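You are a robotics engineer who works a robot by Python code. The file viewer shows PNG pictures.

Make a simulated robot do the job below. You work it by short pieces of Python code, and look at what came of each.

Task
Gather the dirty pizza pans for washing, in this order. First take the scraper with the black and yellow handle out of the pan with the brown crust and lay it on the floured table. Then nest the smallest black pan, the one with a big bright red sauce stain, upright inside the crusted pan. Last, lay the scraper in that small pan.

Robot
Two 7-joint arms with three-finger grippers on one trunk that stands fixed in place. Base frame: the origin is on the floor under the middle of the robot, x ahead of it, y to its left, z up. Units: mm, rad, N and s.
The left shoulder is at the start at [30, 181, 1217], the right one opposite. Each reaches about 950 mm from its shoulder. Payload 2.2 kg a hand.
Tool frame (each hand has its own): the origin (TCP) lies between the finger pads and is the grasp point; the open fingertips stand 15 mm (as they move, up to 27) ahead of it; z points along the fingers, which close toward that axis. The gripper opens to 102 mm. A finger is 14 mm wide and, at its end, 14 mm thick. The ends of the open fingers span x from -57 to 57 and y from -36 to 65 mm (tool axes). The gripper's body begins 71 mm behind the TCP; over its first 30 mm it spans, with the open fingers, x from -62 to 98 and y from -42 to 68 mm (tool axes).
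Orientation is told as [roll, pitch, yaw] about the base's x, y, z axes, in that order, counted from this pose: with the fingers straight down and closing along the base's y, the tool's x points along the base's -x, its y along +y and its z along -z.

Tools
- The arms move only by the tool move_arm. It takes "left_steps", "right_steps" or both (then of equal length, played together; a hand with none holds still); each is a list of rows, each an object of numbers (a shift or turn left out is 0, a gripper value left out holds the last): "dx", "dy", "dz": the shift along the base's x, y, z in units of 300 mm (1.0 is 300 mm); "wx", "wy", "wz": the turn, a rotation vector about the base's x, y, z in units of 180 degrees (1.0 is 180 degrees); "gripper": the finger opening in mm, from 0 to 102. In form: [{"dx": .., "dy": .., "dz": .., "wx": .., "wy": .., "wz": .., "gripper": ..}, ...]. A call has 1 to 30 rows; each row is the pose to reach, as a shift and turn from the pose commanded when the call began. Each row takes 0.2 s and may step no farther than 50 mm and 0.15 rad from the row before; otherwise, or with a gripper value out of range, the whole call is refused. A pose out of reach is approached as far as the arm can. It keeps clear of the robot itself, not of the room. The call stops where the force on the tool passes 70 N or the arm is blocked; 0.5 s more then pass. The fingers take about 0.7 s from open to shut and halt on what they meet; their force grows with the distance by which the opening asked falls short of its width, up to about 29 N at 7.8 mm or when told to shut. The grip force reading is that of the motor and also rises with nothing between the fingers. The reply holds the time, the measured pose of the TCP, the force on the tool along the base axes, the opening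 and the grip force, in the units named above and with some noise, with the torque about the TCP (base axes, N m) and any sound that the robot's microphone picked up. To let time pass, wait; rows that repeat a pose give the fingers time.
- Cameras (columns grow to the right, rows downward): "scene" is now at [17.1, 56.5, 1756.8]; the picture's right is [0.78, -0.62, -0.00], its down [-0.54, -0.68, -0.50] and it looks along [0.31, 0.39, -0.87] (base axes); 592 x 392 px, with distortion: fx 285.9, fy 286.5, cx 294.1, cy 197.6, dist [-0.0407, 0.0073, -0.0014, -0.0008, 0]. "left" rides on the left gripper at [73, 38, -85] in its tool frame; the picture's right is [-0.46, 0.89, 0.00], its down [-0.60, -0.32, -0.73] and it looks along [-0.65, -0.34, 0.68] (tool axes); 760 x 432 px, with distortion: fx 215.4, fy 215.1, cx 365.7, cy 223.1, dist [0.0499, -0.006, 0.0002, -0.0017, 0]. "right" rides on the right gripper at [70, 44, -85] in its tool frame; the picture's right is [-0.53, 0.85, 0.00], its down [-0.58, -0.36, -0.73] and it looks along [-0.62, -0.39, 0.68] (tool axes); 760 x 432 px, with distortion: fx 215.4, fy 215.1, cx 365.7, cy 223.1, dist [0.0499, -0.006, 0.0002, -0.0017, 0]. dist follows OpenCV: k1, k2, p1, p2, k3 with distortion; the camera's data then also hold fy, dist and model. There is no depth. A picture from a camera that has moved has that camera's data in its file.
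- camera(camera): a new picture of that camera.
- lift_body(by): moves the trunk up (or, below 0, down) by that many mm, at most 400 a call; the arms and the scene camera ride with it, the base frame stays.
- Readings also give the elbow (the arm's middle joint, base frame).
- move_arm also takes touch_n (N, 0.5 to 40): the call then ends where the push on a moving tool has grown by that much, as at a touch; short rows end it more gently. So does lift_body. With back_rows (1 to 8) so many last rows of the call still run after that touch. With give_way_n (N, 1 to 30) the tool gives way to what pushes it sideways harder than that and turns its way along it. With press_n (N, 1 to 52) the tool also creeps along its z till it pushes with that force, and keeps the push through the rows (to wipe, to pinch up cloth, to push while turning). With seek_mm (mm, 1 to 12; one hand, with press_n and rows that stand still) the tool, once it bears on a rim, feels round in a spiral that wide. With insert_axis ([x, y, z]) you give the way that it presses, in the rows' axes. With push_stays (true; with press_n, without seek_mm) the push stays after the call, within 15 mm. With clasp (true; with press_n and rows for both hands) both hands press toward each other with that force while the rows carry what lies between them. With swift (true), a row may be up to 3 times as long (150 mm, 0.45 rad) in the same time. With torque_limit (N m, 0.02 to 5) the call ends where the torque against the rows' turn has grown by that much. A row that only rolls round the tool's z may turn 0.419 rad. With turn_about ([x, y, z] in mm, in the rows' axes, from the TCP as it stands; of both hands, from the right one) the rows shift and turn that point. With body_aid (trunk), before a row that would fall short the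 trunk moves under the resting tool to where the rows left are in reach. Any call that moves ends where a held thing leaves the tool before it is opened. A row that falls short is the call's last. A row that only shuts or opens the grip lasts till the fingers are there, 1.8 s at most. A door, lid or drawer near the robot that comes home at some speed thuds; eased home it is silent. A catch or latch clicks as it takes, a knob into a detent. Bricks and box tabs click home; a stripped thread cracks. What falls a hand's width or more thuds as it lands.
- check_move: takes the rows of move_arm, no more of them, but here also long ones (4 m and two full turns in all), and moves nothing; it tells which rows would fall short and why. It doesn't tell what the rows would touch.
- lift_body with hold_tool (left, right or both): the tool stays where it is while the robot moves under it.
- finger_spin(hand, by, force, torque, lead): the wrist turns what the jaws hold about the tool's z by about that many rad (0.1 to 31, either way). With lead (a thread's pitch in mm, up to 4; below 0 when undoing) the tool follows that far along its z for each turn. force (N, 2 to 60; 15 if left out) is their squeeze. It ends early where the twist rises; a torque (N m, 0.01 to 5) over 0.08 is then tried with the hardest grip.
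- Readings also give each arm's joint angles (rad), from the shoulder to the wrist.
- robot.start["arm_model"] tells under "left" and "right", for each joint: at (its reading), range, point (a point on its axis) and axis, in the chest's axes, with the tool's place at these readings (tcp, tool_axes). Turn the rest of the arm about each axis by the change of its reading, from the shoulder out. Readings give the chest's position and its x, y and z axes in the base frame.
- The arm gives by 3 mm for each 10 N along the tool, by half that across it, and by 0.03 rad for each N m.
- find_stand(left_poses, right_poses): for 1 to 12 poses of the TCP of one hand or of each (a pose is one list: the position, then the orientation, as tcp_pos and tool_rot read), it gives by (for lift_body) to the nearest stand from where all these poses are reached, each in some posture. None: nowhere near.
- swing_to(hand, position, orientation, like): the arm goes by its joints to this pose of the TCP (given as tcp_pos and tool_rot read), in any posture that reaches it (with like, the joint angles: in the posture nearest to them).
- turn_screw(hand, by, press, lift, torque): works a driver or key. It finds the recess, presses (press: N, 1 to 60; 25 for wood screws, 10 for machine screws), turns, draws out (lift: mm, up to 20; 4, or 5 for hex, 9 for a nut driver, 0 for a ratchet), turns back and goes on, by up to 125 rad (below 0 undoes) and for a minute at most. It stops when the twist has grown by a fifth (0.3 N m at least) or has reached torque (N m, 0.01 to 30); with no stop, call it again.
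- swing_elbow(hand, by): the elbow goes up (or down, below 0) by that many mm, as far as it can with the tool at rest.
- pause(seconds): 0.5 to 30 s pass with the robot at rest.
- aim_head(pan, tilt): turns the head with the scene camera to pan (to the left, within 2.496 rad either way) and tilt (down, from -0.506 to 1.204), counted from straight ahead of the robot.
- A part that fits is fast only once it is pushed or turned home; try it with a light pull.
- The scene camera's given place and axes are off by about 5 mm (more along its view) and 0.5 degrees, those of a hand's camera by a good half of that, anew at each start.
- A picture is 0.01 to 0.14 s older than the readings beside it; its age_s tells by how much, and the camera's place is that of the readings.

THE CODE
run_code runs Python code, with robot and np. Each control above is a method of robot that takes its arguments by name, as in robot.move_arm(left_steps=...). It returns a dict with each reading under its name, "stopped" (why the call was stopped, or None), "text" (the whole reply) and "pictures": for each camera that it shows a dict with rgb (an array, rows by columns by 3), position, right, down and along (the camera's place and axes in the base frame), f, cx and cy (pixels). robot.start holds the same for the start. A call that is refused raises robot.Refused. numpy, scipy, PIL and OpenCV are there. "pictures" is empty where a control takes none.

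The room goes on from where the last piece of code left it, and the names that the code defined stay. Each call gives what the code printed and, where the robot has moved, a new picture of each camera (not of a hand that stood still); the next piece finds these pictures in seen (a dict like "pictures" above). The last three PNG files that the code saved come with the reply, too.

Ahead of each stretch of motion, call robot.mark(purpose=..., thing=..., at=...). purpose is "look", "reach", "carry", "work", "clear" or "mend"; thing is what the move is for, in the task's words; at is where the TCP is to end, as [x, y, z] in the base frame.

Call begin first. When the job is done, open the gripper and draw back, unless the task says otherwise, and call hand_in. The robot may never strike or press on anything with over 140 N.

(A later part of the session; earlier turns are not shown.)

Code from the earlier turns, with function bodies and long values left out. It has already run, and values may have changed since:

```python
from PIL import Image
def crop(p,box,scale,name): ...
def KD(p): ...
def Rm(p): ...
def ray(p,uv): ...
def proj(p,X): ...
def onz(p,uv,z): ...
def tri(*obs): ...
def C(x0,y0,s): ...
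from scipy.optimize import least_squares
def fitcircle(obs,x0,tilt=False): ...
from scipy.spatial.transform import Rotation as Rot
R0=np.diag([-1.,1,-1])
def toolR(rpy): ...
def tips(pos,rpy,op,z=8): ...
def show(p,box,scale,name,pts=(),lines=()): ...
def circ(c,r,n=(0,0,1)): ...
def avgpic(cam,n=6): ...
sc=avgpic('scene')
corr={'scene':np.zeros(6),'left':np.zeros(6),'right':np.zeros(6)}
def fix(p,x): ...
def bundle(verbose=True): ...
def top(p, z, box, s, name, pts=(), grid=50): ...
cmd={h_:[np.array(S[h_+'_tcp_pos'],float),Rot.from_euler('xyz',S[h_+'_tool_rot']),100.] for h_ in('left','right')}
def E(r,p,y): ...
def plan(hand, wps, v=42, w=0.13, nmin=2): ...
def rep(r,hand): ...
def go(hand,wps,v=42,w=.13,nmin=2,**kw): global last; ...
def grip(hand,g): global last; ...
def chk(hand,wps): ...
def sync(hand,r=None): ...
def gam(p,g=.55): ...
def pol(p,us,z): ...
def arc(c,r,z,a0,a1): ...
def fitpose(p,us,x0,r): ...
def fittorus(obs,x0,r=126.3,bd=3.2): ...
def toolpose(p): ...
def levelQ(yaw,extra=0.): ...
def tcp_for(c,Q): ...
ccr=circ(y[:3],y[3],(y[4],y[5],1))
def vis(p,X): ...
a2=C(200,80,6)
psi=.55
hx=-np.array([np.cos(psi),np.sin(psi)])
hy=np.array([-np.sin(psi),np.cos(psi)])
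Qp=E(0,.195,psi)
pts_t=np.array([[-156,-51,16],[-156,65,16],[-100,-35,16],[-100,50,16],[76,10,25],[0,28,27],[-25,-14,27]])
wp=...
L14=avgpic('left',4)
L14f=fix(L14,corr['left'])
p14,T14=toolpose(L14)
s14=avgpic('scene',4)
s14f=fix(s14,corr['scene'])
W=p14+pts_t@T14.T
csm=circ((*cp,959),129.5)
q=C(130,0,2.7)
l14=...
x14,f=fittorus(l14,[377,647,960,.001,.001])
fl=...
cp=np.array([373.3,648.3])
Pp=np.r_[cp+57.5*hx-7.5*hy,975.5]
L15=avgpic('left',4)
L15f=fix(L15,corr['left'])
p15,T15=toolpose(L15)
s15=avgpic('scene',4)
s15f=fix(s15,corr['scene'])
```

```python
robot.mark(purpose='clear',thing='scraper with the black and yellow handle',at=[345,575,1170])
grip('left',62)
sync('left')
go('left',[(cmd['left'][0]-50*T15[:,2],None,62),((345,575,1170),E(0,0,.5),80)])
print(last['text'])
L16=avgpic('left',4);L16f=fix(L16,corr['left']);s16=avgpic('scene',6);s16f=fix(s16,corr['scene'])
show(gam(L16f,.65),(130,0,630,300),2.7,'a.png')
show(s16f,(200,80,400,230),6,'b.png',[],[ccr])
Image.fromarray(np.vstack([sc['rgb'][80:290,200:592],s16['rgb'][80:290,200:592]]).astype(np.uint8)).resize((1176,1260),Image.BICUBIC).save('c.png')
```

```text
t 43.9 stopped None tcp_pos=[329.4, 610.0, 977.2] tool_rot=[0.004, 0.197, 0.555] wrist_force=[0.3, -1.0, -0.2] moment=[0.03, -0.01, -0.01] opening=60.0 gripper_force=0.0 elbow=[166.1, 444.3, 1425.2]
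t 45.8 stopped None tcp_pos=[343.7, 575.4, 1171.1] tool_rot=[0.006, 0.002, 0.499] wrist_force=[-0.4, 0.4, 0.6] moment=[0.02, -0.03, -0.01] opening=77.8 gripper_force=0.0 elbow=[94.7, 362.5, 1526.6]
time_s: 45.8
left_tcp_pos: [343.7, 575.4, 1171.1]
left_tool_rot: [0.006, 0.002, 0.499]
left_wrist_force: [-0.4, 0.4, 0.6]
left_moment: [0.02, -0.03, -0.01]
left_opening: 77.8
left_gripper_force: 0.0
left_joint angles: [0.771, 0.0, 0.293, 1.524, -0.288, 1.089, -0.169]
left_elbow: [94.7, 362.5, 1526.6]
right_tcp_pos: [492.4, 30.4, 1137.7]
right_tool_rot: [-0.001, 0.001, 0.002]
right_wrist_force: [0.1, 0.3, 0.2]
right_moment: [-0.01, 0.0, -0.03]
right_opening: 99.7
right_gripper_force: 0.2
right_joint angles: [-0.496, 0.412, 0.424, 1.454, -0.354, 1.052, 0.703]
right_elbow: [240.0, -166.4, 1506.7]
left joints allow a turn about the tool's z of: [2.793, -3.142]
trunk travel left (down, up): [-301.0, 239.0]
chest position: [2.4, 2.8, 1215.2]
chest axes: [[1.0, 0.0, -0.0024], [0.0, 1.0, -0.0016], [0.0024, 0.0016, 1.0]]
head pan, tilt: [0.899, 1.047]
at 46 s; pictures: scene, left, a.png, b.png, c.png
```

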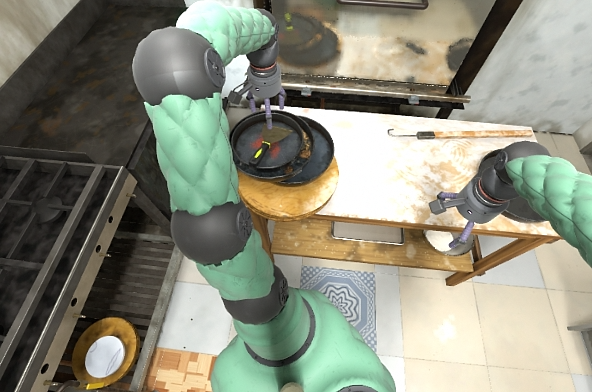

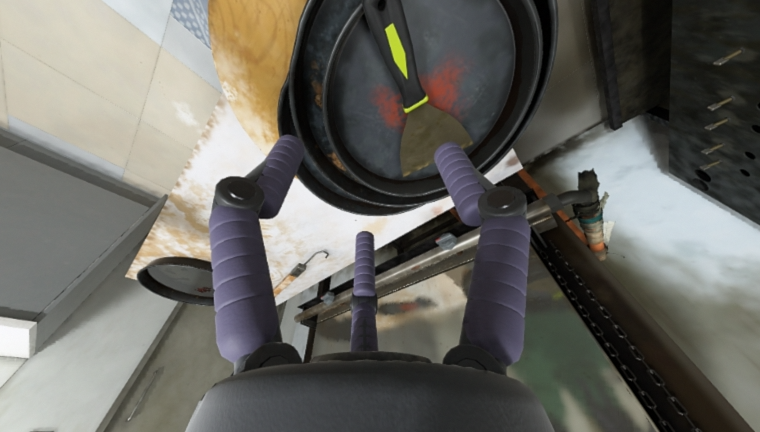

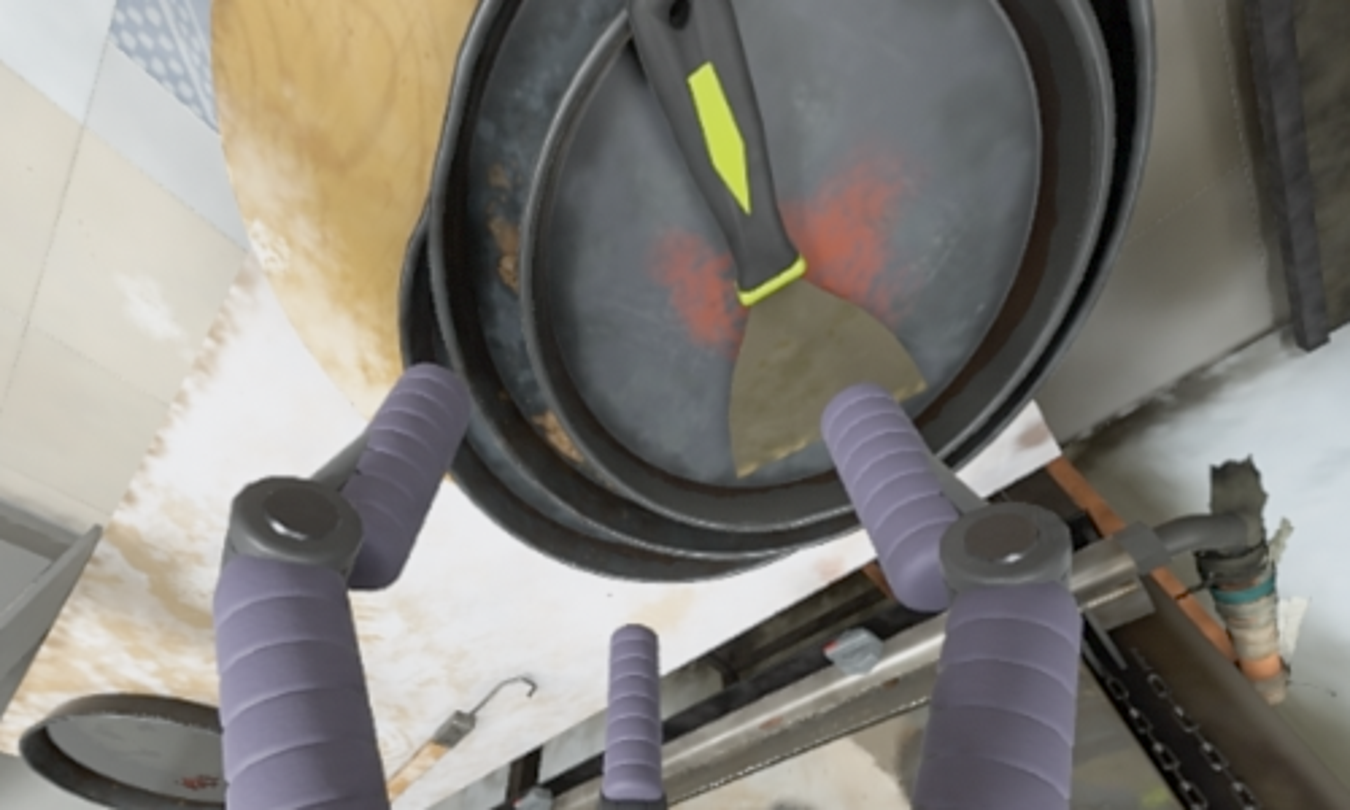

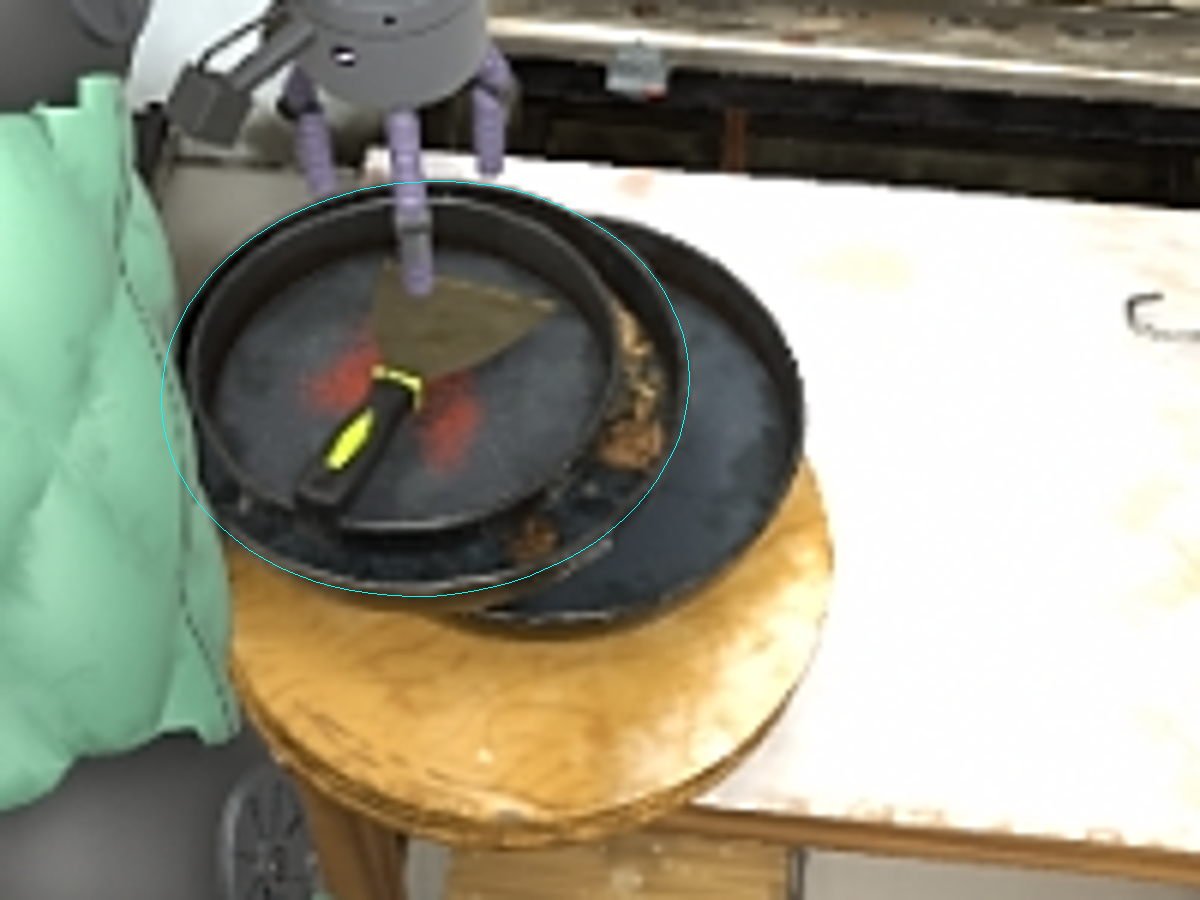

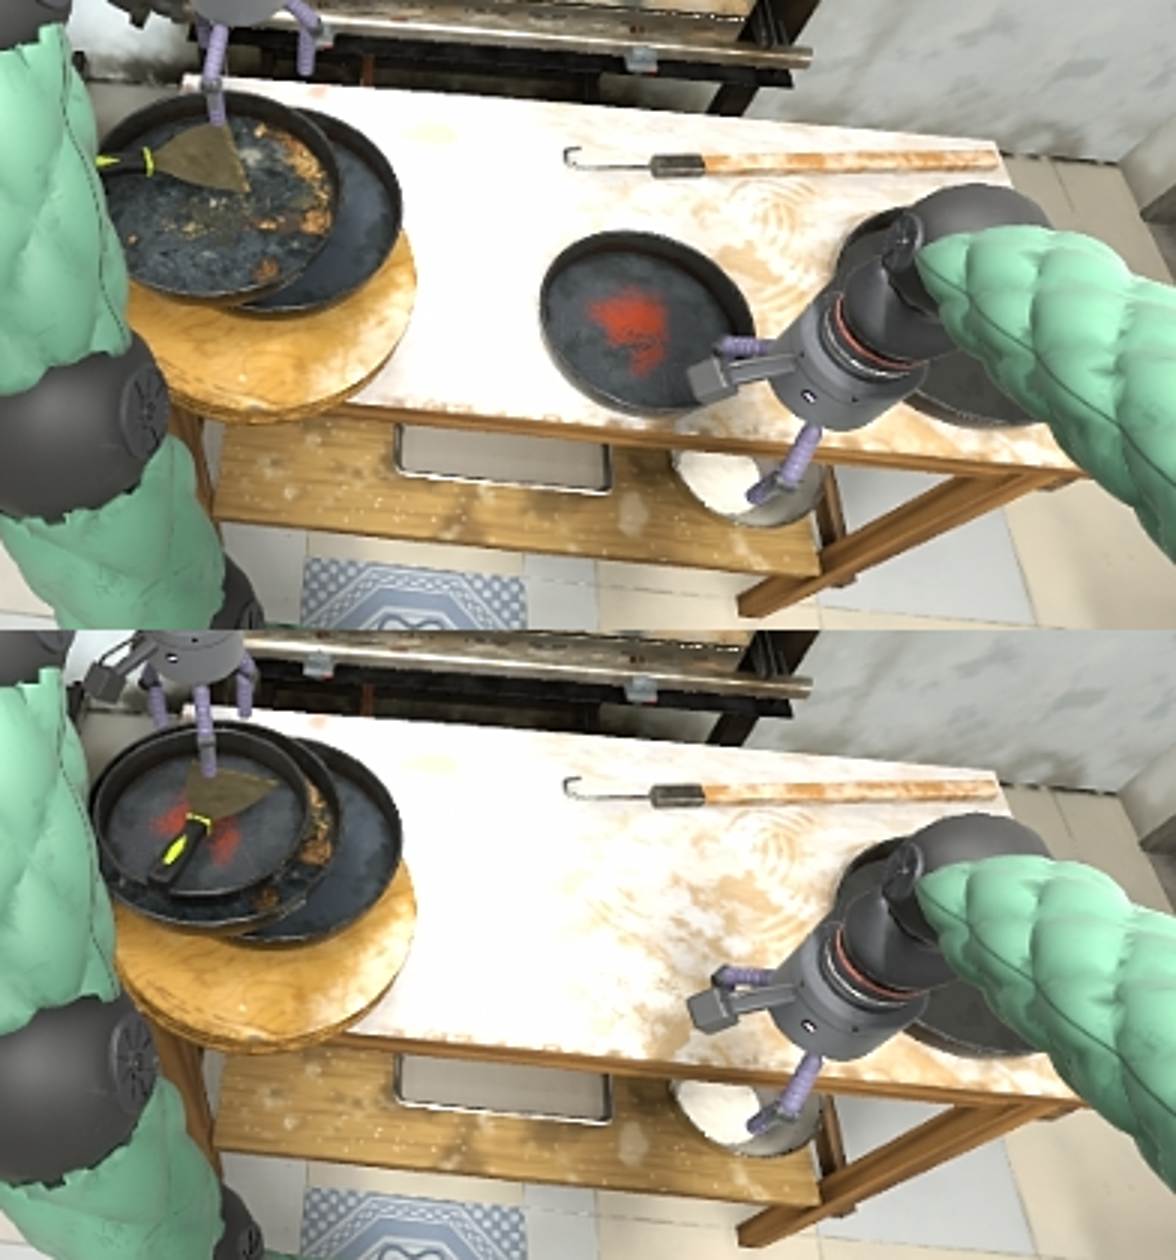

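Request:
hand_in()

```text
Handed in.
```

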